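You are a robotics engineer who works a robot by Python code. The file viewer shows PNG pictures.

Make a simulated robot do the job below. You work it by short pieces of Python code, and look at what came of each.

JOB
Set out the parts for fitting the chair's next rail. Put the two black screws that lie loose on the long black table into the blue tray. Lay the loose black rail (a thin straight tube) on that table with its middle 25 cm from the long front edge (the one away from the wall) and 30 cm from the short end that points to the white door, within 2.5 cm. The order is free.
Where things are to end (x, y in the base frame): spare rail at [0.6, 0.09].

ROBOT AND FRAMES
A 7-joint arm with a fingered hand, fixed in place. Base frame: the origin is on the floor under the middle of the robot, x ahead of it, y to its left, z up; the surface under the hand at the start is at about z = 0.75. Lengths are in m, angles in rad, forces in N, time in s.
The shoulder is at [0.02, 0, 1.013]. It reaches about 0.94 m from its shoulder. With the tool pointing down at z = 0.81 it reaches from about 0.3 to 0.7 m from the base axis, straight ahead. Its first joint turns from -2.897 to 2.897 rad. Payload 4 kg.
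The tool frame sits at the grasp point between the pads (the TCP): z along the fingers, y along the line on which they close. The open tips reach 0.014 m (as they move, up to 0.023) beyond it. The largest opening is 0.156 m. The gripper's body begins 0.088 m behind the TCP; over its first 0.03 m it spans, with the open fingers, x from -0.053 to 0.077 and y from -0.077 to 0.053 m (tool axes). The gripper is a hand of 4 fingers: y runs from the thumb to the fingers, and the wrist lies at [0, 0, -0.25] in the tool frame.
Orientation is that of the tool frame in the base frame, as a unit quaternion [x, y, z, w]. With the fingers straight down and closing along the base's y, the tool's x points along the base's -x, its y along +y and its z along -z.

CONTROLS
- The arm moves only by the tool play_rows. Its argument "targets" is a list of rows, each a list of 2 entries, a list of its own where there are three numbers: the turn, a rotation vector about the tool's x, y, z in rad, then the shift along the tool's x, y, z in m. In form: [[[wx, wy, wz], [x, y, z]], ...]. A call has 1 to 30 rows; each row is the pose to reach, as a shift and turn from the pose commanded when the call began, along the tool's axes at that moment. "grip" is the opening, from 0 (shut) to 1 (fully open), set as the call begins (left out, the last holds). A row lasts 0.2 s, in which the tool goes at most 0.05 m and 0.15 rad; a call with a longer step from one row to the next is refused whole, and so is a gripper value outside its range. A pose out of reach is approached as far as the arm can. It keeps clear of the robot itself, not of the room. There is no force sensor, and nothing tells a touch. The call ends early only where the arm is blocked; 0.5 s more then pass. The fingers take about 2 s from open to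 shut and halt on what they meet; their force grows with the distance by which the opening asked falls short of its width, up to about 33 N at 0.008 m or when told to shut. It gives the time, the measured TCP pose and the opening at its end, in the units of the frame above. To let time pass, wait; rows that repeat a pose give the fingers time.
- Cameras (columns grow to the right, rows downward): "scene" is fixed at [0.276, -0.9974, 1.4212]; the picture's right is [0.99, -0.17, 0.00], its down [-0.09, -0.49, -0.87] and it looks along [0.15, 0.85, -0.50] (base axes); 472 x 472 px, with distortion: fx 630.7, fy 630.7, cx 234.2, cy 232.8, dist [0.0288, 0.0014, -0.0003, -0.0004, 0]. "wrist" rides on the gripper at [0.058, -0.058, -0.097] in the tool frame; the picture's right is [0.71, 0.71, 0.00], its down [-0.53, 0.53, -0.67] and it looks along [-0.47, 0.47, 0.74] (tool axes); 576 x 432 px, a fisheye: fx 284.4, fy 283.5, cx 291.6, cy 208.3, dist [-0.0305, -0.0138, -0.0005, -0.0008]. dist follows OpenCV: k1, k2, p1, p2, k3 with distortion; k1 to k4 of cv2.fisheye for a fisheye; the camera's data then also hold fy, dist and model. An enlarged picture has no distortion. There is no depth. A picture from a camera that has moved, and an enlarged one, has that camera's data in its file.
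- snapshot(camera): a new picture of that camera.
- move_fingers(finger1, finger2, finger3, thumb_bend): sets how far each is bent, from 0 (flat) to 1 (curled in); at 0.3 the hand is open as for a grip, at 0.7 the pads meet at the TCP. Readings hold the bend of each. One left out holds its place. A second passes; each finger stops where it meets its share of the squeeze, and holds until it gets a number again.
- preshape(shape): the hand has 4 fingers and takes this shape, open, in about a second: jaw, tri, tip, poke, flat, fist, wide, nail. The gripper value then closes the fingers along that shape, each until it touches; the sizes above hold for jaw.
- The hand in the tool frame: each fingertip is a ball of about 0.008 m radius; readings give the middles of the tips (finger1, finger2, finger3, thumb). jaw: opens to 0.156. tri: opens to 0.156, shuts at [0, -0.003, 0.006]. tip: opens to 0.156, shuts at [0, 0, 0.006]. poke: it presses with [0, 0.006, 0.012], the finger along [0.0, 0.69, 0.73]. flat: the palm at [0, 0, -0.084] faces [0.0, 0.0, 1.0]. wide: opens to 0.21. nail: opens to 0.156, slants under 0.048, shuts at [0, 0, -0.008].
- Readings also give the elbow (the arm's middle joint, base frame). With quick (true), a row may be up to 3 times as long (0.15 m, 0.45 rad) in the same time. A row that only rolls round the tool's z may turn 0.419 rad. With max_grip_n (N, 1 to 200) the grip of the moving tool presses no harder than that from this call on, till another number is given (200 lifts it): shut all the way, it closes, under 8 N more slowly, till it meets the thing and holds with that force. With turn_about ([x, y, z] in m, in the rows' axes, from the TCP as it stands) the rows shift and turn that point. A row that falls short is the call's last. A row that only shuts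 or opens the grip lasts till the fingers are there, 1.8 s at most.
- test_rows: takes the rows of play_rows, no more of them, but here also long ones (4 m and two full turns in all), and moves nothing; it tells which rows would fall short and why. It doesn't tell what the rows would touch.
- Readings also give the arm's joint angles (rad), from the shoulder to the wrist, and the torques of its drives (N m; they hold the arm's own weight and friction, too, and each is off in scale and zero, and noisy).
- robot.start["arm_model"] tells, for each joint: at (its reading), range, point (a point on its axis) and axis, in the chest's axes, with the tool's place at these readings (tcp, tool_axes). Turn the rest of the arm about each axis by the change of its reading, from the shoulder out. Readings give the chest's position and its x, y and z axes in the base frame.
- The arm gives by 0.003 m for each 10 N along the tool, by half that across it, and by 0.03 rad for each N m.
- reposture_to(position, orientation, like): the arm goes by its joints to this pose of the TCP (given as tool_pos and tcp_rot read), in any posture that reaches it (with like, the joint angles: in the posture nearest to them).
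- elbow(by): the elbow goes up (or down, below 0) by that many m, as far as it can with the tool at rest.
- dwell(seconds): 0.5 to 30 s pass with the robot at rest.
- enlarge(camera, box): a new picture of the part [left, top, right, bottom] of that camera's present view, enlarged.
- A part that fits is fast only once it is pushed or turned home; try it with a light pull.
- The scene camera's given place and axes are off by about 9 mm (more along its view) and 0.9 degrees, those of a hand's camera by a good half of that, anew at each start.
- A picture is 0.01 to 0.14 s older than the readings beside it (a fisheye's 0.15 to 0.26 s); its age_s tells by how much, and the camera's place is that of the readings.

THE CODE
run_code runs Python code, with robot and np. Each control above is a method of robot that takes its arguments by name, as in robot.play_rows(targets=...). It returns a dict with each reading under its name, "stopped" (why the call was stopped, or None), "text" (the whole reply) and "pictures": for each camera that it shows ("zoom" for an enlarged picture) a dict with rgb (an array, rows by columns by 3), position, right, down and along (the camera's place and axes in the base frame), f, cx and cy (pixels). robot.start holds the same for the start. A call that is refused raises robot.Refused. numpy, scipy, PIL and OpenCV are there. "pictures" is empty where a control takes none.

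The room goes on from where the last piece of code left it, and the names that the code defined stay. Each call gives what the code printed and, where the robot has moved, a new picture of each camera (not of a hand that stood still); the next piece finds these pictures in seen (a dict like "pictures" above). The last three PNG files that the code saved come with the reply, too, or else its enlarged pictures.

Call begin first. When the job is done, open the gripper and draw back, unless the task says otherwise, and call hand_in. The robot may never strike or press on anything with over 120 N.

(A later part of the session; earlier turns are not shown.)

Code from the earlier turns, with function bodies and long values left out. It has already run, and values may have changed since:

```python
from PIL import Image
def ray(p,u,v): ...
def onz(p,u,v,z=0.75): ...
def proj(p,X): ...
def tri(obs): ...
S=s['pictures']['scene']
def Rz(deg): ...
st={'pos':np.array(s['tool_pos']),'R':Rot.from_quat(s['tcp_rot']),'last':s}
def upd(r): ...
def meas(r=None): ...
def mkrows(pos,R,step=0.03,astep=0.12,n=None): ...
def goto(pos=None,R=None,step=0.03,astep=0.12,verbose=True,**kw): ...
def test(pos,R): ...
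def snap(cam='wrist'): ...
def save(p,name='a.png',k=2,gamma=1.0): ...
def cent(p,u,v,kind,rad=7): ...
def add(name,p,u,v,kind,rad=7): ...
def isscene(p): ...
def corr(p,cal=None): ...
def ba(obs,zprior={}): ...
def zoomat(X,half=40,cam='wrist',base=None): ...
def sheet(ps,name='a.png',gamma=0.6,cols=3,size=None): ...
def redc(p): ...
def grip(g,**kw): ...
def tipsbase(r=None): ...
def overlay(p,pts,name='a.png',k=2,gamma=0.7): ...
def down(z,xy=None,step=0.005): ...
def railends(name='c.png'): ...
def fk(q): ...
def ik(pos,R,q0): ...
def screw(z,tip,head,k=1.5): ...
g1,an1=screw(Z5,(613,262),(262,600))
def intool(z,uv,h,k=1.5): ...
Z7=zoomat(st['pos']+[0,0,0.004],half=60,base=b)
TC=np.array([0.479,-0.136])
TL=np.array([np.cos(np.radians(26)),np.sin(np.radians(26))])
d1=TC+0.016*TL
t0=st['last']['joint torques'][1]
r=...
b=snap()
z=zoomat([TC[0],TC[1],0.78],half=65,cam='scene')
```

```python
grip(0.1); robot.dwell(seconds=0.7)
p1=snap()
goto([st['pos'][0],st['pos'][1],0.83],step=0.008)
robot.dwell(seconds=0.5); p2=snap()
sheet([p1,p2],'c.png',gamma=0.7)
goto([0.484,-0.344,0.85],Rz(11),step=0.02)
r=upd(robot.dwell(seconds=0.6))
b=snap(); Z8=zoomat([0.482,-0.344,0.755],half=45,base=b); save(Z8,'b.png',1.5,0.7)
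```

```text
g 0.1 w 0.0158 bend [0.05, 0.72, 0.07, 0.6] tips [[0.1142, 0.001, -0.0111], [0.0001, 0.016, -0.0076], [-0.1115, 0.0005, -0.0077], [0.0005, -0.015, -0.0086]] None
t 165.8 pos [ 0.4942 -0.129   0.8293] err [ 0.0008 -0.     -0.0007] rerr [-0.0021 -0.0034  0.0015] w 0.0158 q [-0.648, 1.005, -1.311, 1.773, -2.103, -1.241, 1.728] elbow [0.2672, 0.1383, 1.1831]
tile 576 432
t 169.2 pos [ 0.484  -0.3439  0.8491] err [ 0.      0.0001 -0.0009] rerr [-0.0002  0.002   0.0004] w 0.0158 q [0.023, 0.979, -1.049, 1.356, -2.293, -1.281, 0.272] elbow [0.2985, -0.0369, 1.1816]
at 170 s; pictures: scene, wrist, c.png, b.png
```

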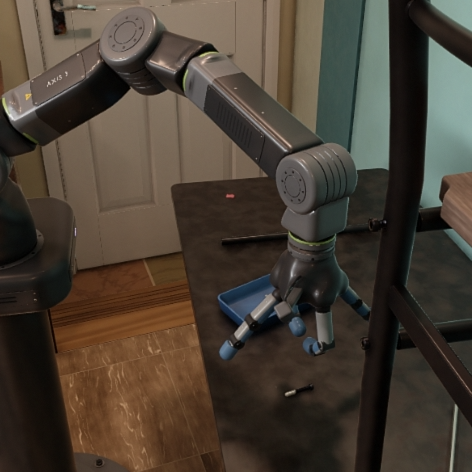

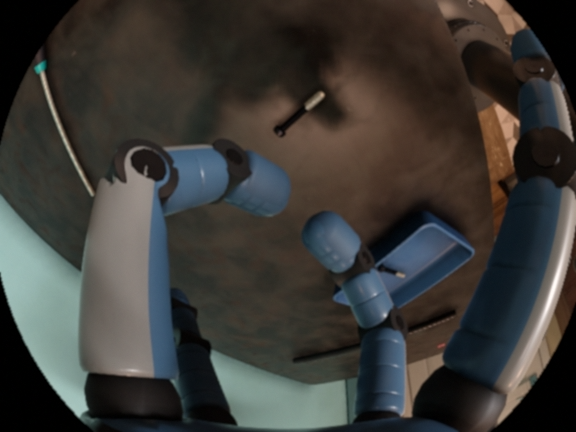

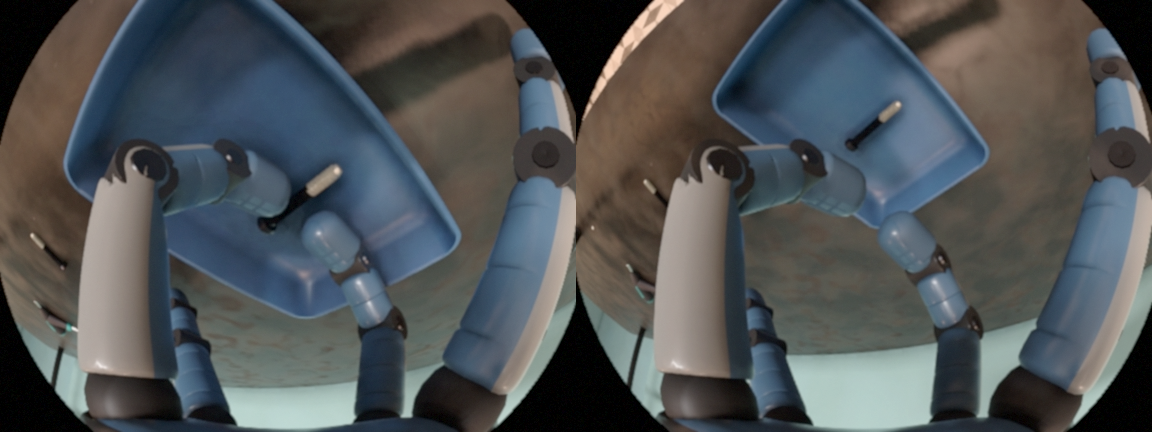

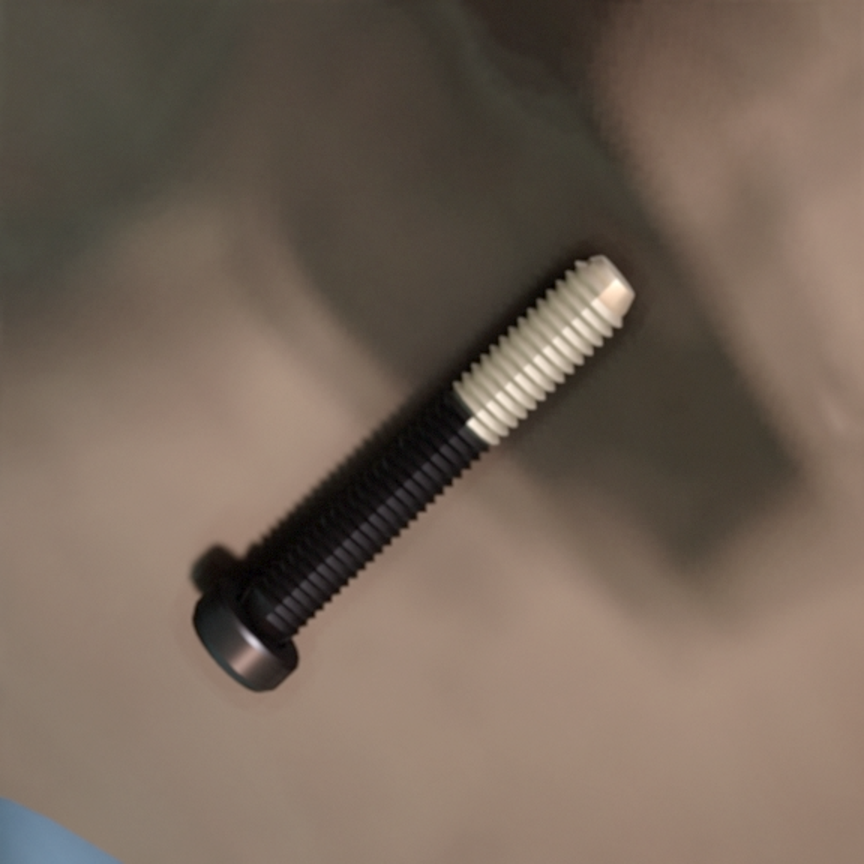

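```python
g2,an2=screw(Z8,(619,274),(233,648))
goto([g2[0],g2[1],0.79],Rz(an2),step=0.015)
down(0.77,step=0.007)
p1=snap()
down(0.7565,step=0.004)
b=snap(); Z9=zoomat(g2+[0,0,0.002],half=60,base=b); save(Z9,'b.png',1.5,0.7)
```

```text
[ 0.4615 -0.3486  0.7545] [ 0.5038 -0.3406  0.7565] grasp [ 0.4852 -0.3441  0.7556] len 0.04308960653912071 ang 10.767482817380298
t 171.4 pos [ 0.4854 -0.3453  0.7911] err [ 0.0002 -0.0012  0.0011] rerr [-0.0024  0.0038  0.0024] w 0.0158 q [0.04, 1.056, -0.995, 1.381, -2.239, -1.189, 0.25] elbow [0.31, -0.0425, 1.1557]
cmd 0.77 pos [0.4861, -0.3433, 0.7691] tq [-0.37, -19.81, -8.92, -5.05, -0.09, -0.03, -0.05] tipz [0.7807 0.7767 0.7764 0.7777] w 0.0158
cmd 0.7565 pos [0.484, -0.345, 0.7571] tq [-0.41, -19.76, -9.23, -4.99, -0.14, 0.03, -0.09] tipz [0.7686 0.7647 0.7644 0.7657] w 0.0158
at 175 s; pictures: scene, wrist, b.png
```

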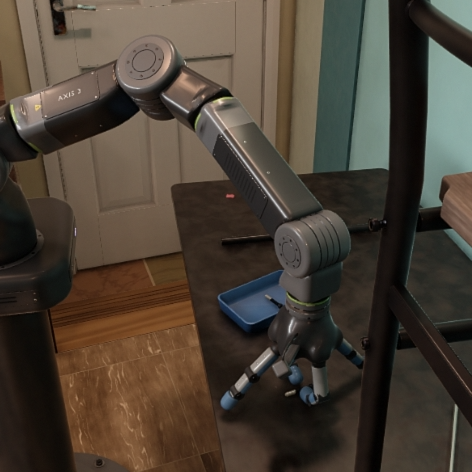

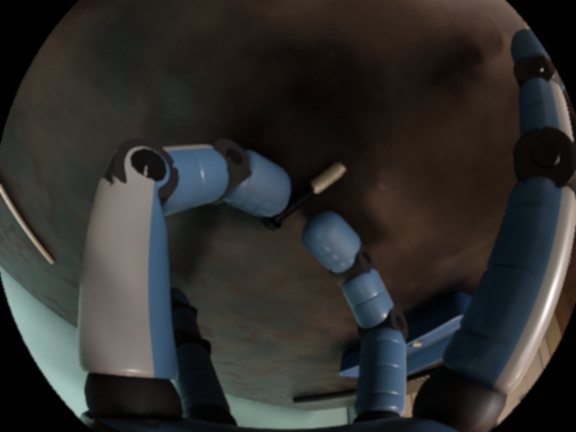

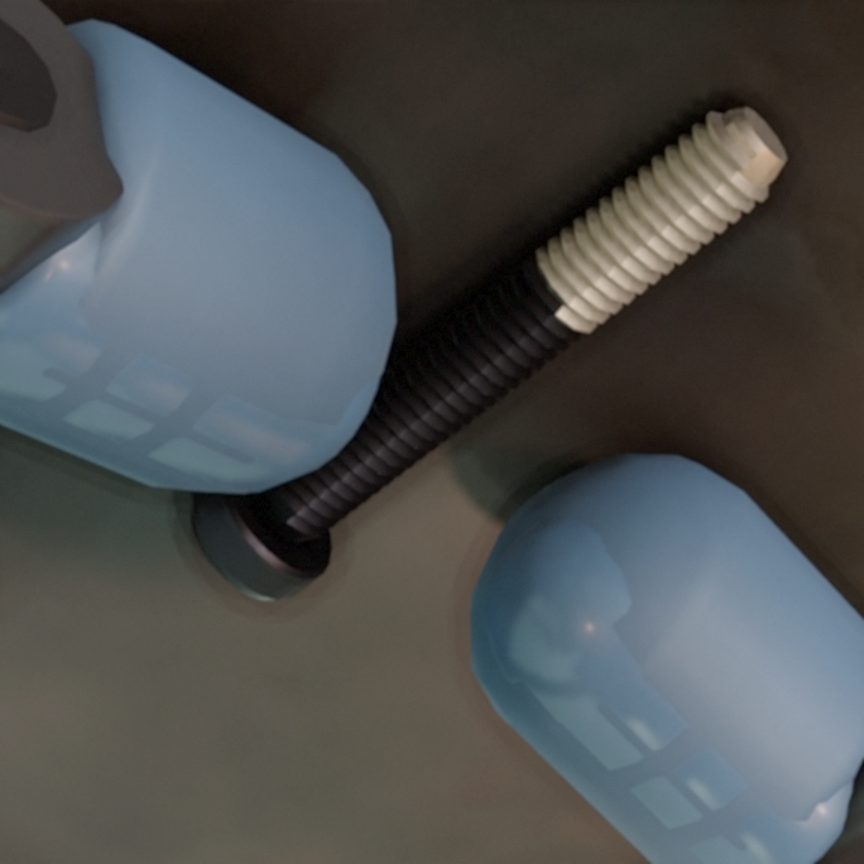

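```python
A,a_=intool(Z9,(764,140),0.7545);B,b_=intool(Z9,(245,540),0.7565); print(a_,b_)
off=a_+(b_-a_)*0.56; off[2]=0; xy=(st['pos']+st['R'].apply(off))[:2]; print(off,xy)
down(0.7545,xy)
t0=st['last']['joint torques'][1]
for z in (0.7515,0.750,0.7485,0.747):
    r=down(z)
    if r['joint torques'][1]>t0+1.0: print('touch'); break
r=grip(0.0,max_grip_n=5)
r=upd(robot.dwell(seconds=0.5)); print(r['width'],r['fingertips'])
down(0.760,step=0.006)
r=upd(robot.dwell(seconds=1.0)); print(r['width'],r['fingertips'])
b=snap(); Z7=zoomat(st['pos']+[0,0,0.004],half=60,base=b)
z=zoomat(g2+[0,0,0.01],half=40,cam='scene'); sheet([Z7,z],gamma=0.7)
```

```text
[ 0.0248 -0.0012  0.0025] [-0.0169 -0.0014  0.0004]
[ 0.0014 -0.0013  0.    ] [ 0.4841 -0.3457]
cmd 0.7545 pos [0.485, -0.3458, 0.7552] tq [-0.09, -19.76, -9.03, -4.87, -0.14, 0.0, -0.08] tipz [0.7667 0.7628 0.7625 0.7638] w 0.0158
cmd 0.7515 pos [0.4839, -0.3455, 0.7517] tq [-0.09, -20.04, -8.94, -4.75, -0.16, 0.01, -0.08] tipz [0.7632 0.7593 0.759  0.7603] w 0.0158
cmd 0.75 pos [0.4838, -0.346, 0.7491] tq [-0.39, -19.88, -9.39, -4.45, -0.17, 0.01, -0.11] tipz [0.7604 0.7567 0.7566 0.7577] w 0.0158
cmd 0.7485 pos [0.484, -0.3452, 0.7498] tq [-0.18, -18.28, -8.33, -4.18, -0.13, 0.14, -0.07] tipz [0.7611 0.7574 0.7582 0.7584] w 0.0163
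touch
g 0.0 w 0.0002 bend [0.05, 0.74, 0.06, 0.64] tips [[0.1142, 0.001, -0.0111], [-0.0002, 0.0091, -0.0069], [-0.1126, 0.0006, -0.0086], [0.0001, -0.0069, -0.0077]] None
0.002 [[0.1087, 0.0001, -0.0077], [-0.0007, 0.008, -0.0092], [-0.1104, -0.0003, -0.0068], [-0.0004, -0.0081, -0.0086]]
cmd 0.76 pos [0.4845, -0.3451, 0.7596] tq [-0.11, -19.44, -9.36, -5.08, -0.19, 0.01, -0.07] tipz [0.7617 0.7688 0.7591 0.7682] w 0.0016
0.0016 [[0.102, 0.0002, -0.0019], [-0.0007, 0.008, -0.0092], [-0.0989, -0.0004, 0.0003], [-0.0004, -0.0081, -0.0086]]
tile 576 576
at 183 s; pictures: scene, wrist, a.png
```

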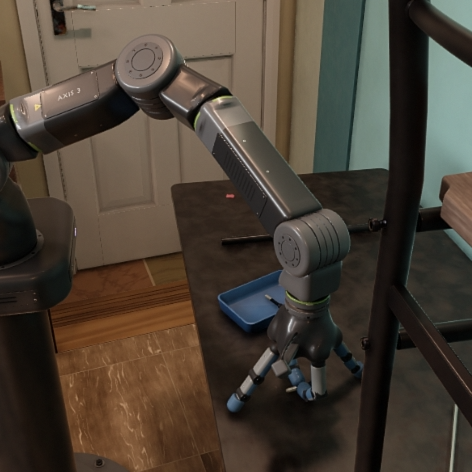

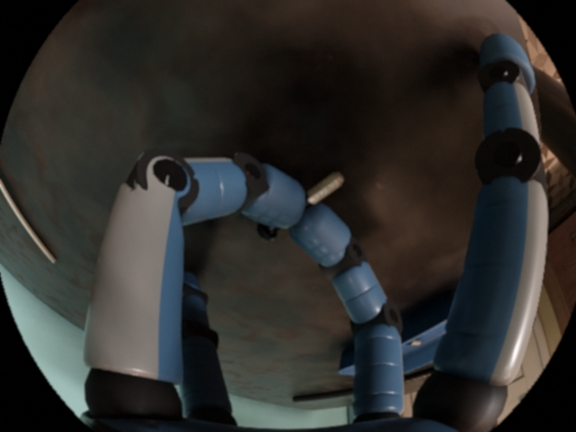

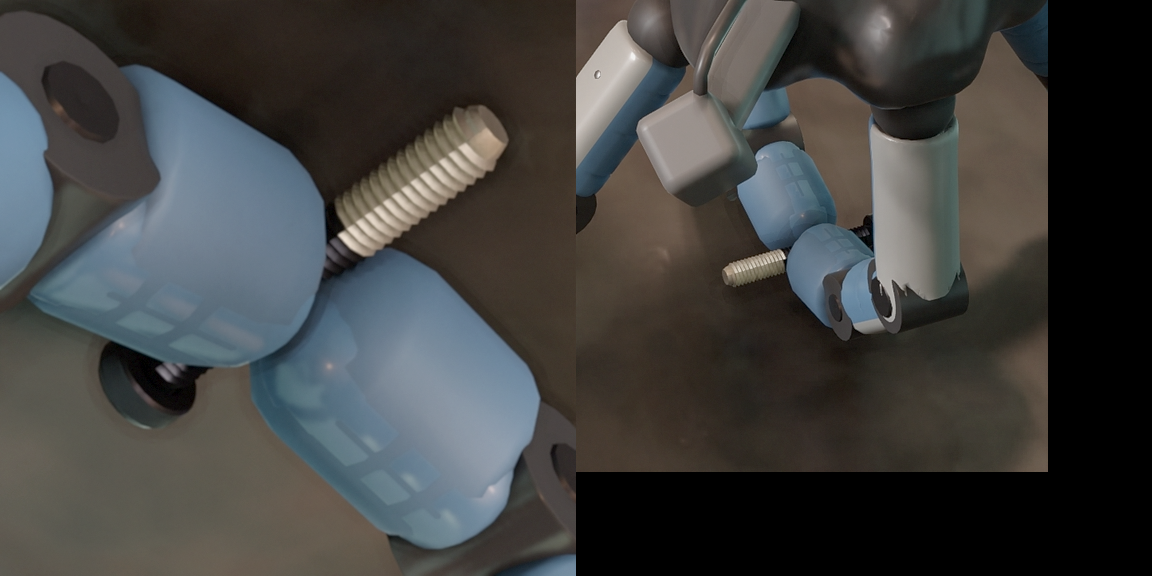

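```python
goto([st['pos'][0],st['pos'][1],0.805],step=0.008)
d2=TC-0.015*TL
goto([d2[0],d2[1],0.805],Rz(-64),step=0.012,astep=0.08)
r=upd(robot.dwell(seconds=0.6)); print(r['width'])
b=snap(); save(b,'c.png',1.5,0.7)
down(0.78,step=0.006); t0=st['last']['joint torques'][1]
for z in (0.768,0.762,0.760,0.7585):
    r=down(z,step=0.004)
    if r['joint torques'][1]>t0+0.9: print('touch'); break
z=zoomat([TC[0],TC[1],0.78],half=65,cam='scene'); save(z,'b.png',2,0.7)
```

```text
t 184.8 pos [ 0.4844 -0.3461  0.8044] err [ 0.0003 -0.0004 -0.0006] rerr [-0.0022  0.0018  0.0024] w 0.0016 q [0.037, 1.037, -1.011, 1.379, -2.251, -1.21, 0.25] elbow [0.3115, -0.0416, 1.1597]
t 188.8 pos [ 0.4661 -0.1408  0.8048] err [ 0.0006  0.0018 -0.0002] rerr [ 0.0045 -0.0004 -0.0002] w 0.0016 q [-0.634, 0.993, -1.279, 1.873, -2.079, -1.171, 1.642] elbow [0.2644, 0.137, 1.1808]
0.0016
cmd 0.78 pos [0.4651, -0.1409, 0.7799] tq [-0.18, -14.86, -9.76, -3.88, -0.15, -0.03, -0.07] tipz [0.7821 0.7891 0.7793 0.7885] w 0.0016
cmd 0.768 pos [0.4659, -0.1417, 0.7673] tq [-0.46, -14.98, -10.08, -3.85, -0.13, 0.0, -0.07] tipz [0.7695 0.7765 0.7667 0.7759] w 0.0016
cmd 0.762 pos [0.465, -0.1428, 0.7619] tq [-0.32, -15.18, -10.13, -3.71, -0.07, -0.06, -0.06] tipz [0.7641 0.7711 0.7613 0.7705] w 0.0016
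cmd 0.76 pos [0.465, -0.1428, 0.7601] tq [-0.13, -14.62, -10.02, -3.91, -0.12, -0.07, -0.09] tipz [0.7623 0.7693 0.7595 0.7687] w 0.0016
cmd 0.7585 pos [0.466, -0.1419, 0.759] tq [-0.01, -14.95, -9.96, -3.05, -0.07, -0.03, -0.09] tipz [0.7609 0.7682 0.7587 0.7676] w 0.0016
at 197 s; pictures: scene, wrist, c.png, b.png
```

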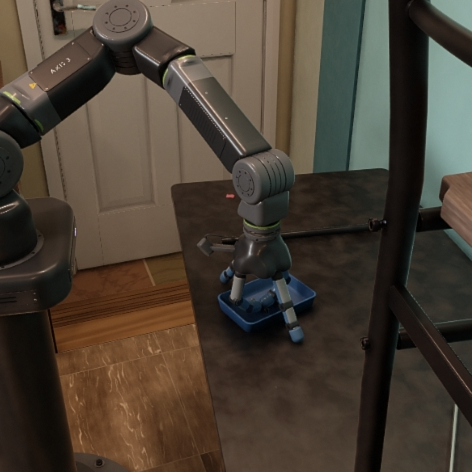

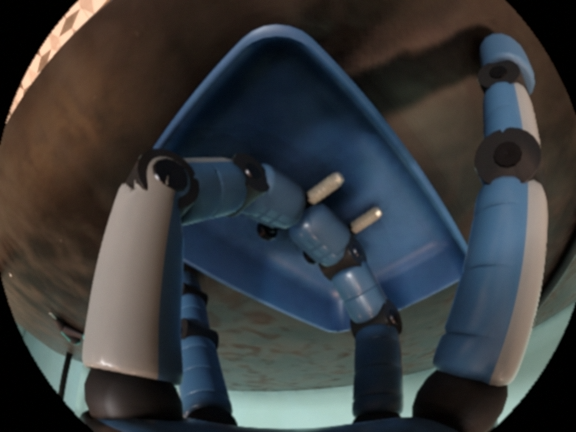

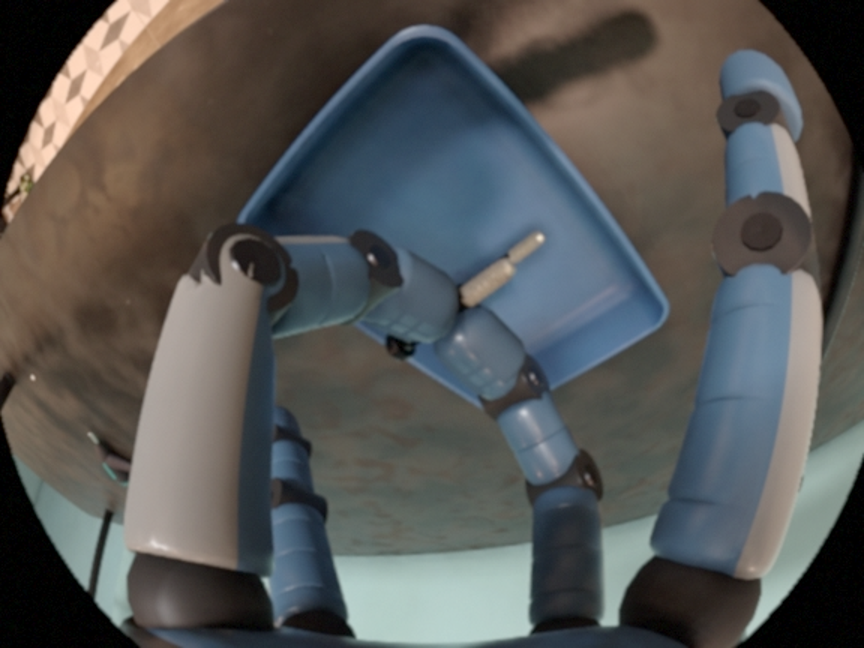

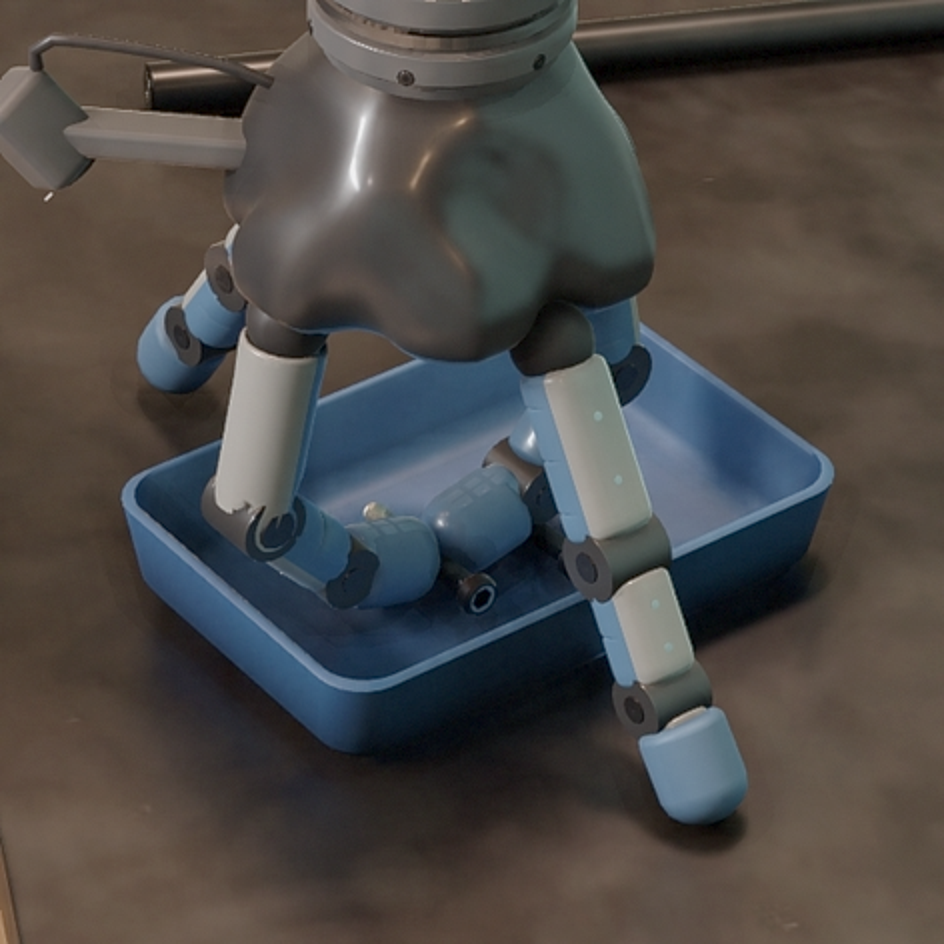

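```python
grip(0.09); robot.dwell(seconds=0.7)
goto([st['pos'][0],st['pos'][1],0.83],step=0.008)
goto([0.48,-0.1,0.95],Rz(-45),step=0.02)
r=upd(robot.preshape(shape='jaw'))
goto([0.5,0.03,1.05],Rz(0),grip=1.0,max_grip_n=200)
r=upd(robot.dwell(seconds=3.0))
b=snap(); overlay(b,[[0.43,0.09,0.7595],[0.6,0.09,0.7595],[0.77,0.09,0.7595]])
E=[zoomat(X,half=30,base=b) for X in ([0.43,0.09,0.7595],[0.77,0.09,0.7595])]
zt_=zoomat([TC[0],TC[1],0.765],half=60,cam='scene')
sheet(E+[zt_],'b.png')
```

```text
g 0.09 w 0.0139 bend [0.08, 0.72, 0.04, 0.6] tips [[0.1091, -0.0001, -0.007], [-0.0006, 0.0149, -0.0077], [-0.1141, 0.0001, -0.0115], [0.0003, -0.0159, -0.0083]] None
t 201.2 pos [ 0.4665 -0.1431  0.8282] err [ 0.001  -0.0005 -0.0018] rerr [ 0.0045 -0.0004 -0.0002] w 0.0139 q [-0.653, 0.962, -1.321, 1.861, -2.122, -1.206, 1.663] elbow [0.2557, 0.1392, 1.1908]
t 203.2 pos [ 0.4797 -0.0996  0.9508] err [-0.0003  0.0004  0.0008] rerr [-0.0034 -0.0029 -0.0023] w 0.0139 q [-0.813, 0.796, -1.482, 1.728, -2.334, -1.395, 1.548] elbow [0.2083, 0.145, 1.2383]
t 206.1 pos [0.4995 0.0292 1.0512] err [-0.0005 -0.0008  0.0012] rerr [-0.004 -0.006 -0.004] w 0.156 q [-1.028, 0.641, -1.452, 1.485, -2.508, -1.564, 1.176] elbow [0.1548, 0.1521, 1.2725]
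tile 576 576
at 209 s; pictures: scene, wrist, a.png, b.png
```

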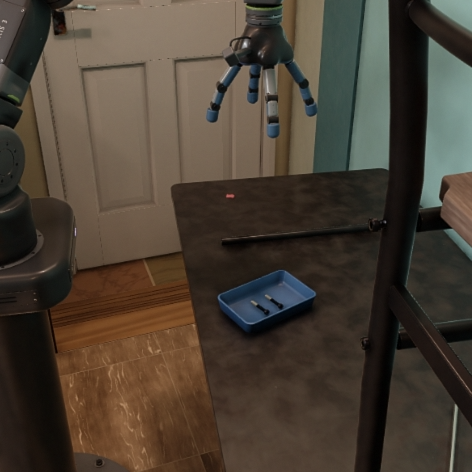

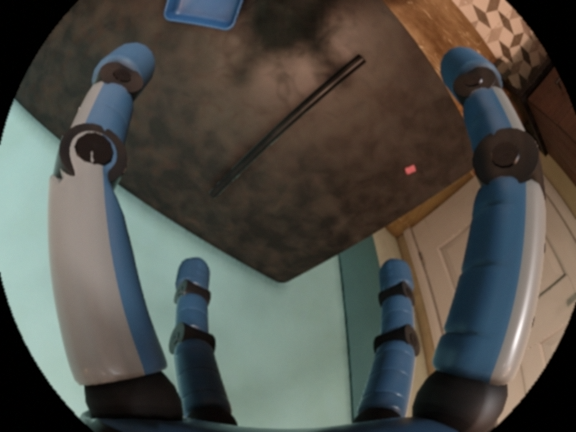

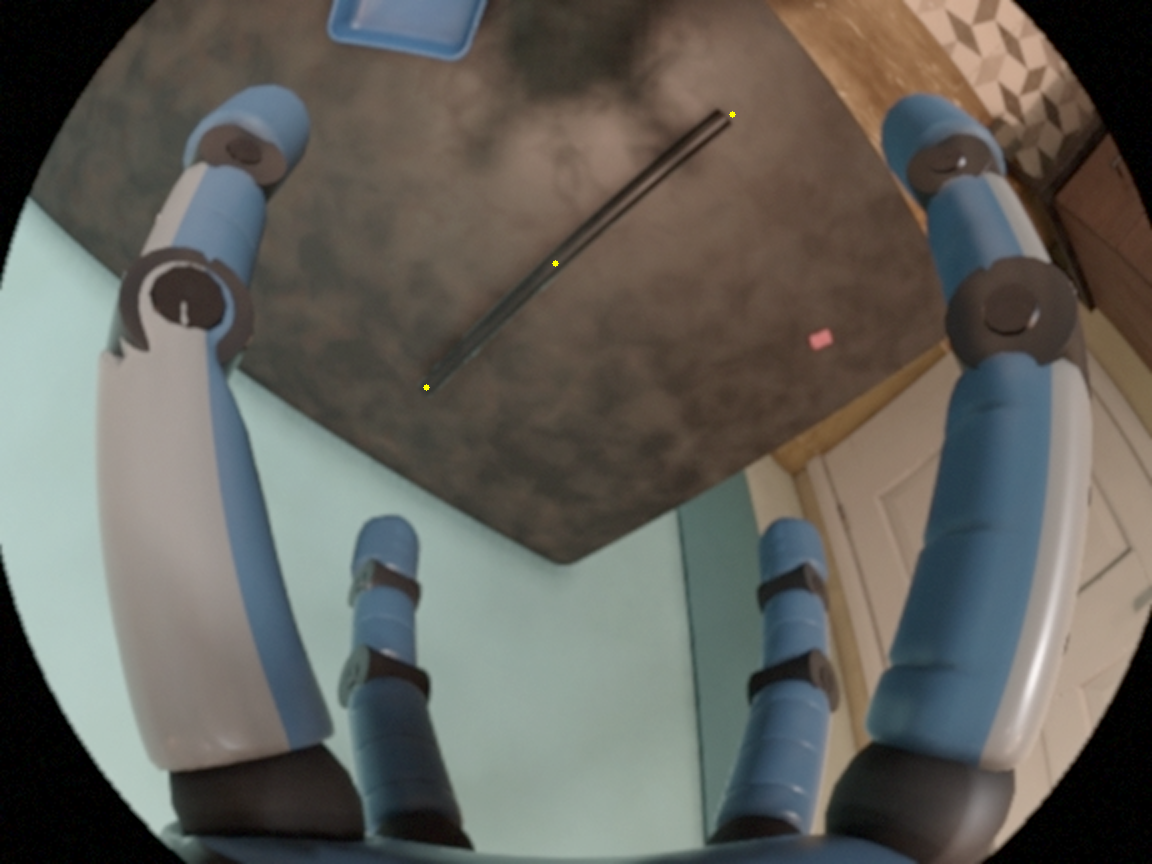

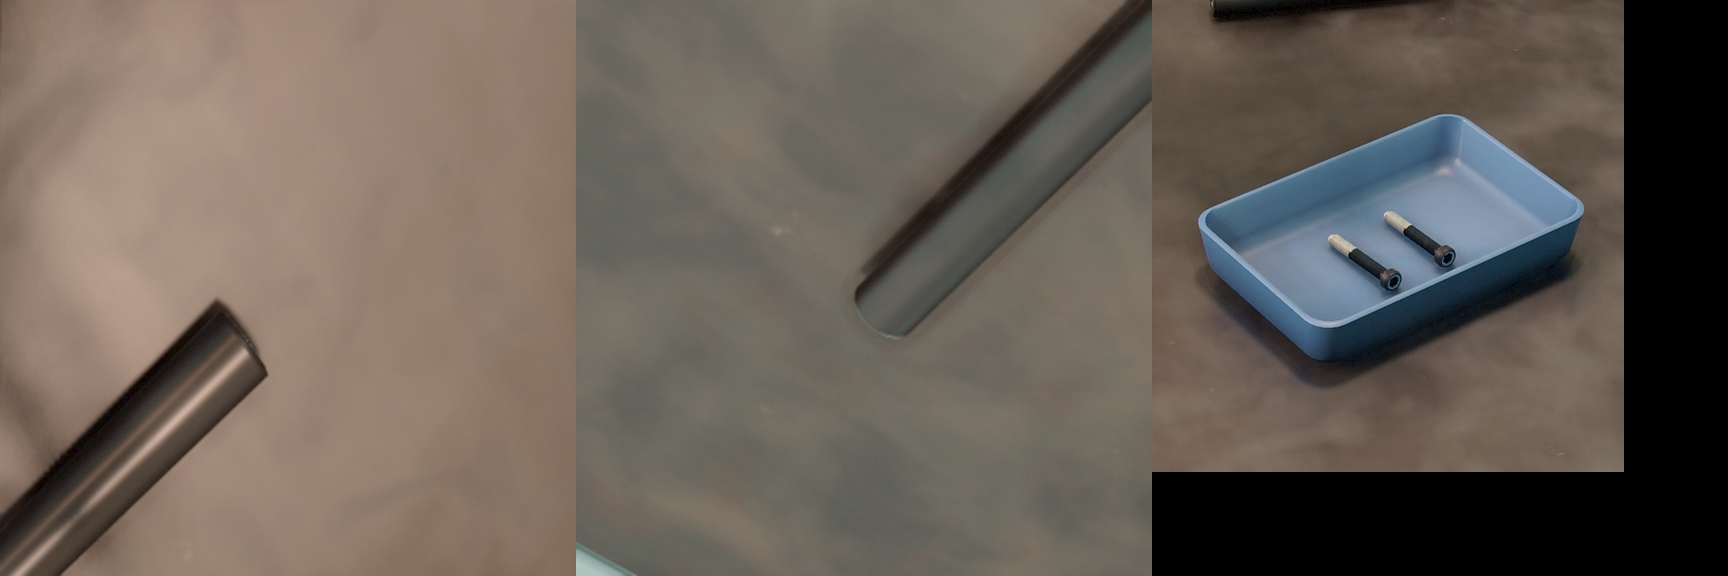

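```python
a_=onz(corr(E[0]),243,337,0.759);b_=onz(corr(E[1]),882-576,313,0.759); m=(a_+b_)/2
print(a_,b_,'mid',m,'len',np.linalg.norm(a_-b_))
fe=[onz(corr(b),u/2,v/2,0.751) for u,v in [(770,0),(880,155)]]; se=[onz(corr(b),u/2,v/2,0.751) for u,v in [(680,506),(900,372)]]
print(fe,se); print('from front',m[0]-np.mean([f[0] for f in fe]),'from end',np.mean([f[1] for f in se])-m[1])
robot.dwell(seconds=3); Sn=snap('scene')
Image.fromarray(np.hstack([S['rgb'],Sn['rgb']])).resize((1888,944),Image.BICUBIC).save('a.png')
```

```text
[0.4344 0.0879 0.759 ] [0.7747 0.0934 0.759 ] mid [0.6045 0.0906 0.759 ] len 0.34038412565557663
[array([0.3522, 0.0446, 0.751 ]), array([0.3556, 0.1877, 0.751 ])] [array([0.7201, 0.3896, 0.751 ]), array([0.4422, 0.3923, 0.751 ])]
from front 0.2506714552069459 from end 0.30027946916865955
at 212 s; pictures: scene, wrist, a.png
```

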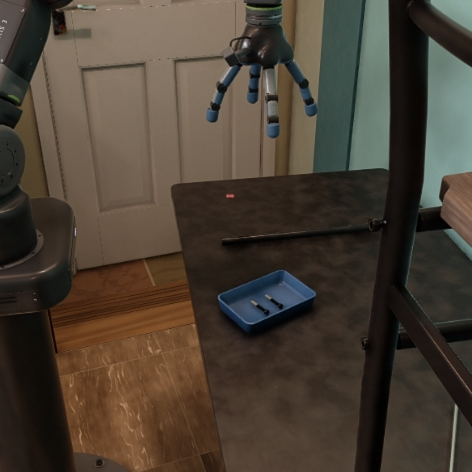

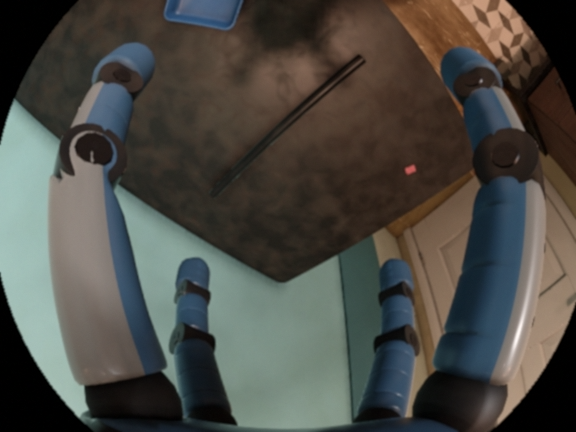

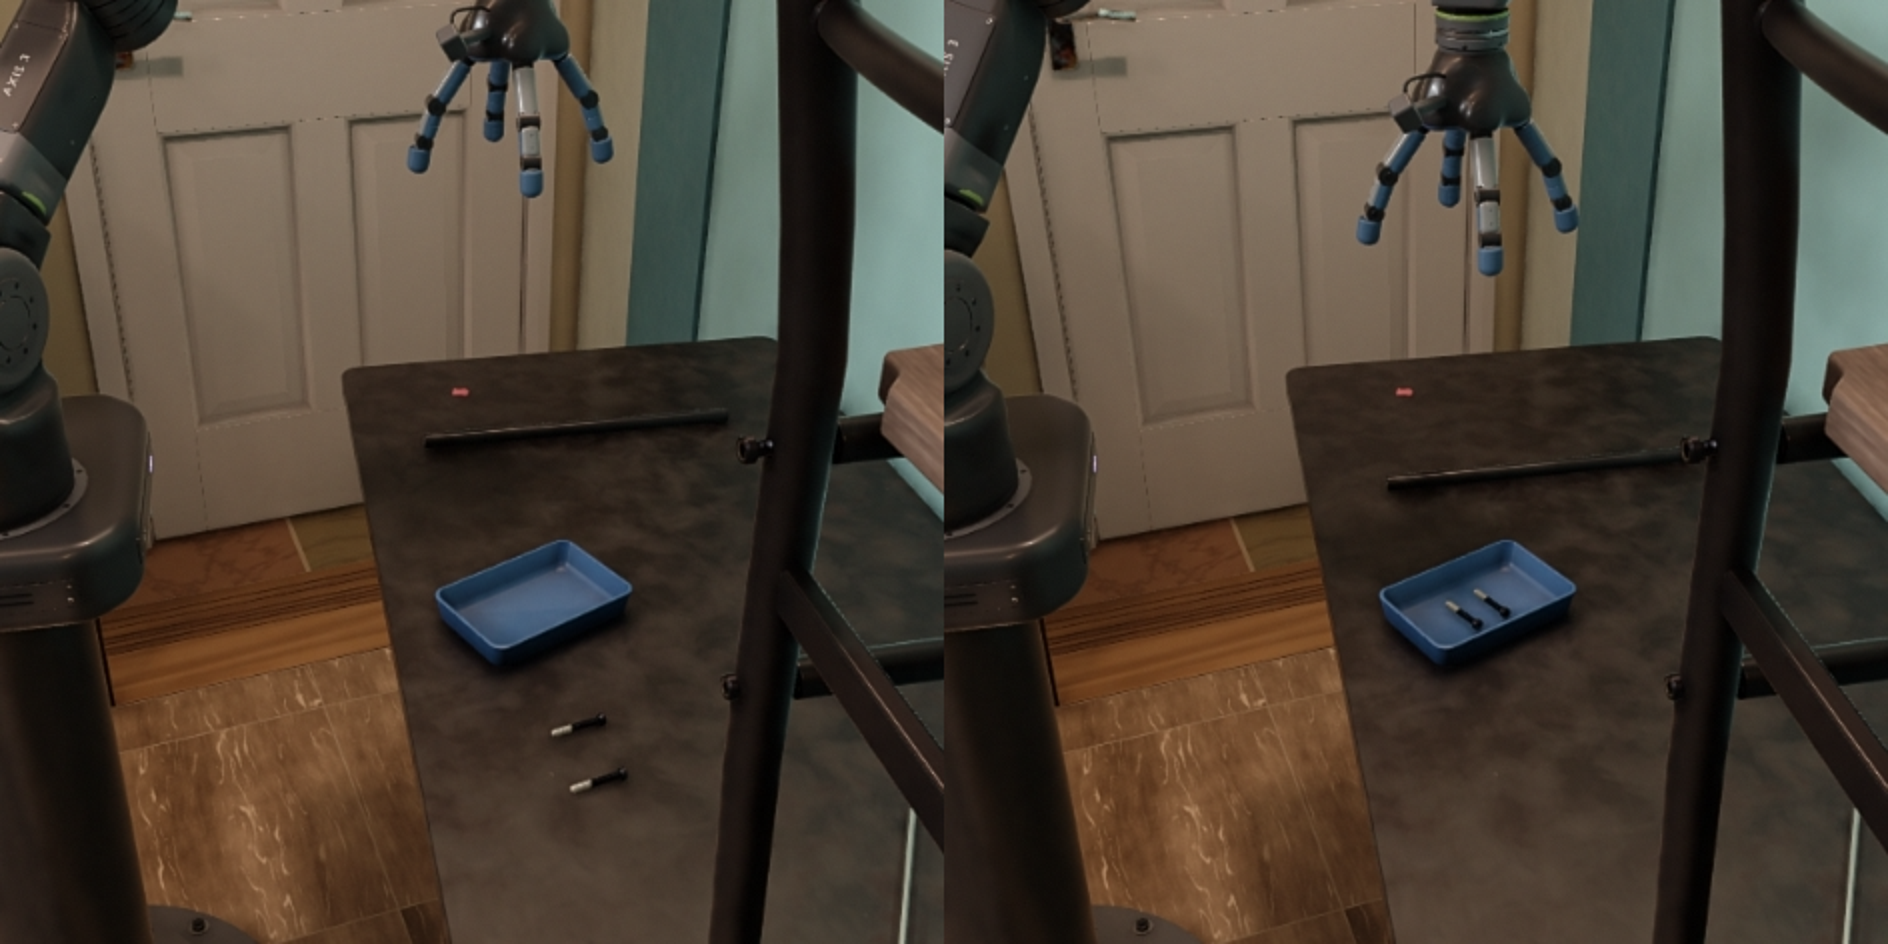

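Request:
hand_in()

```text
Handed in.
```

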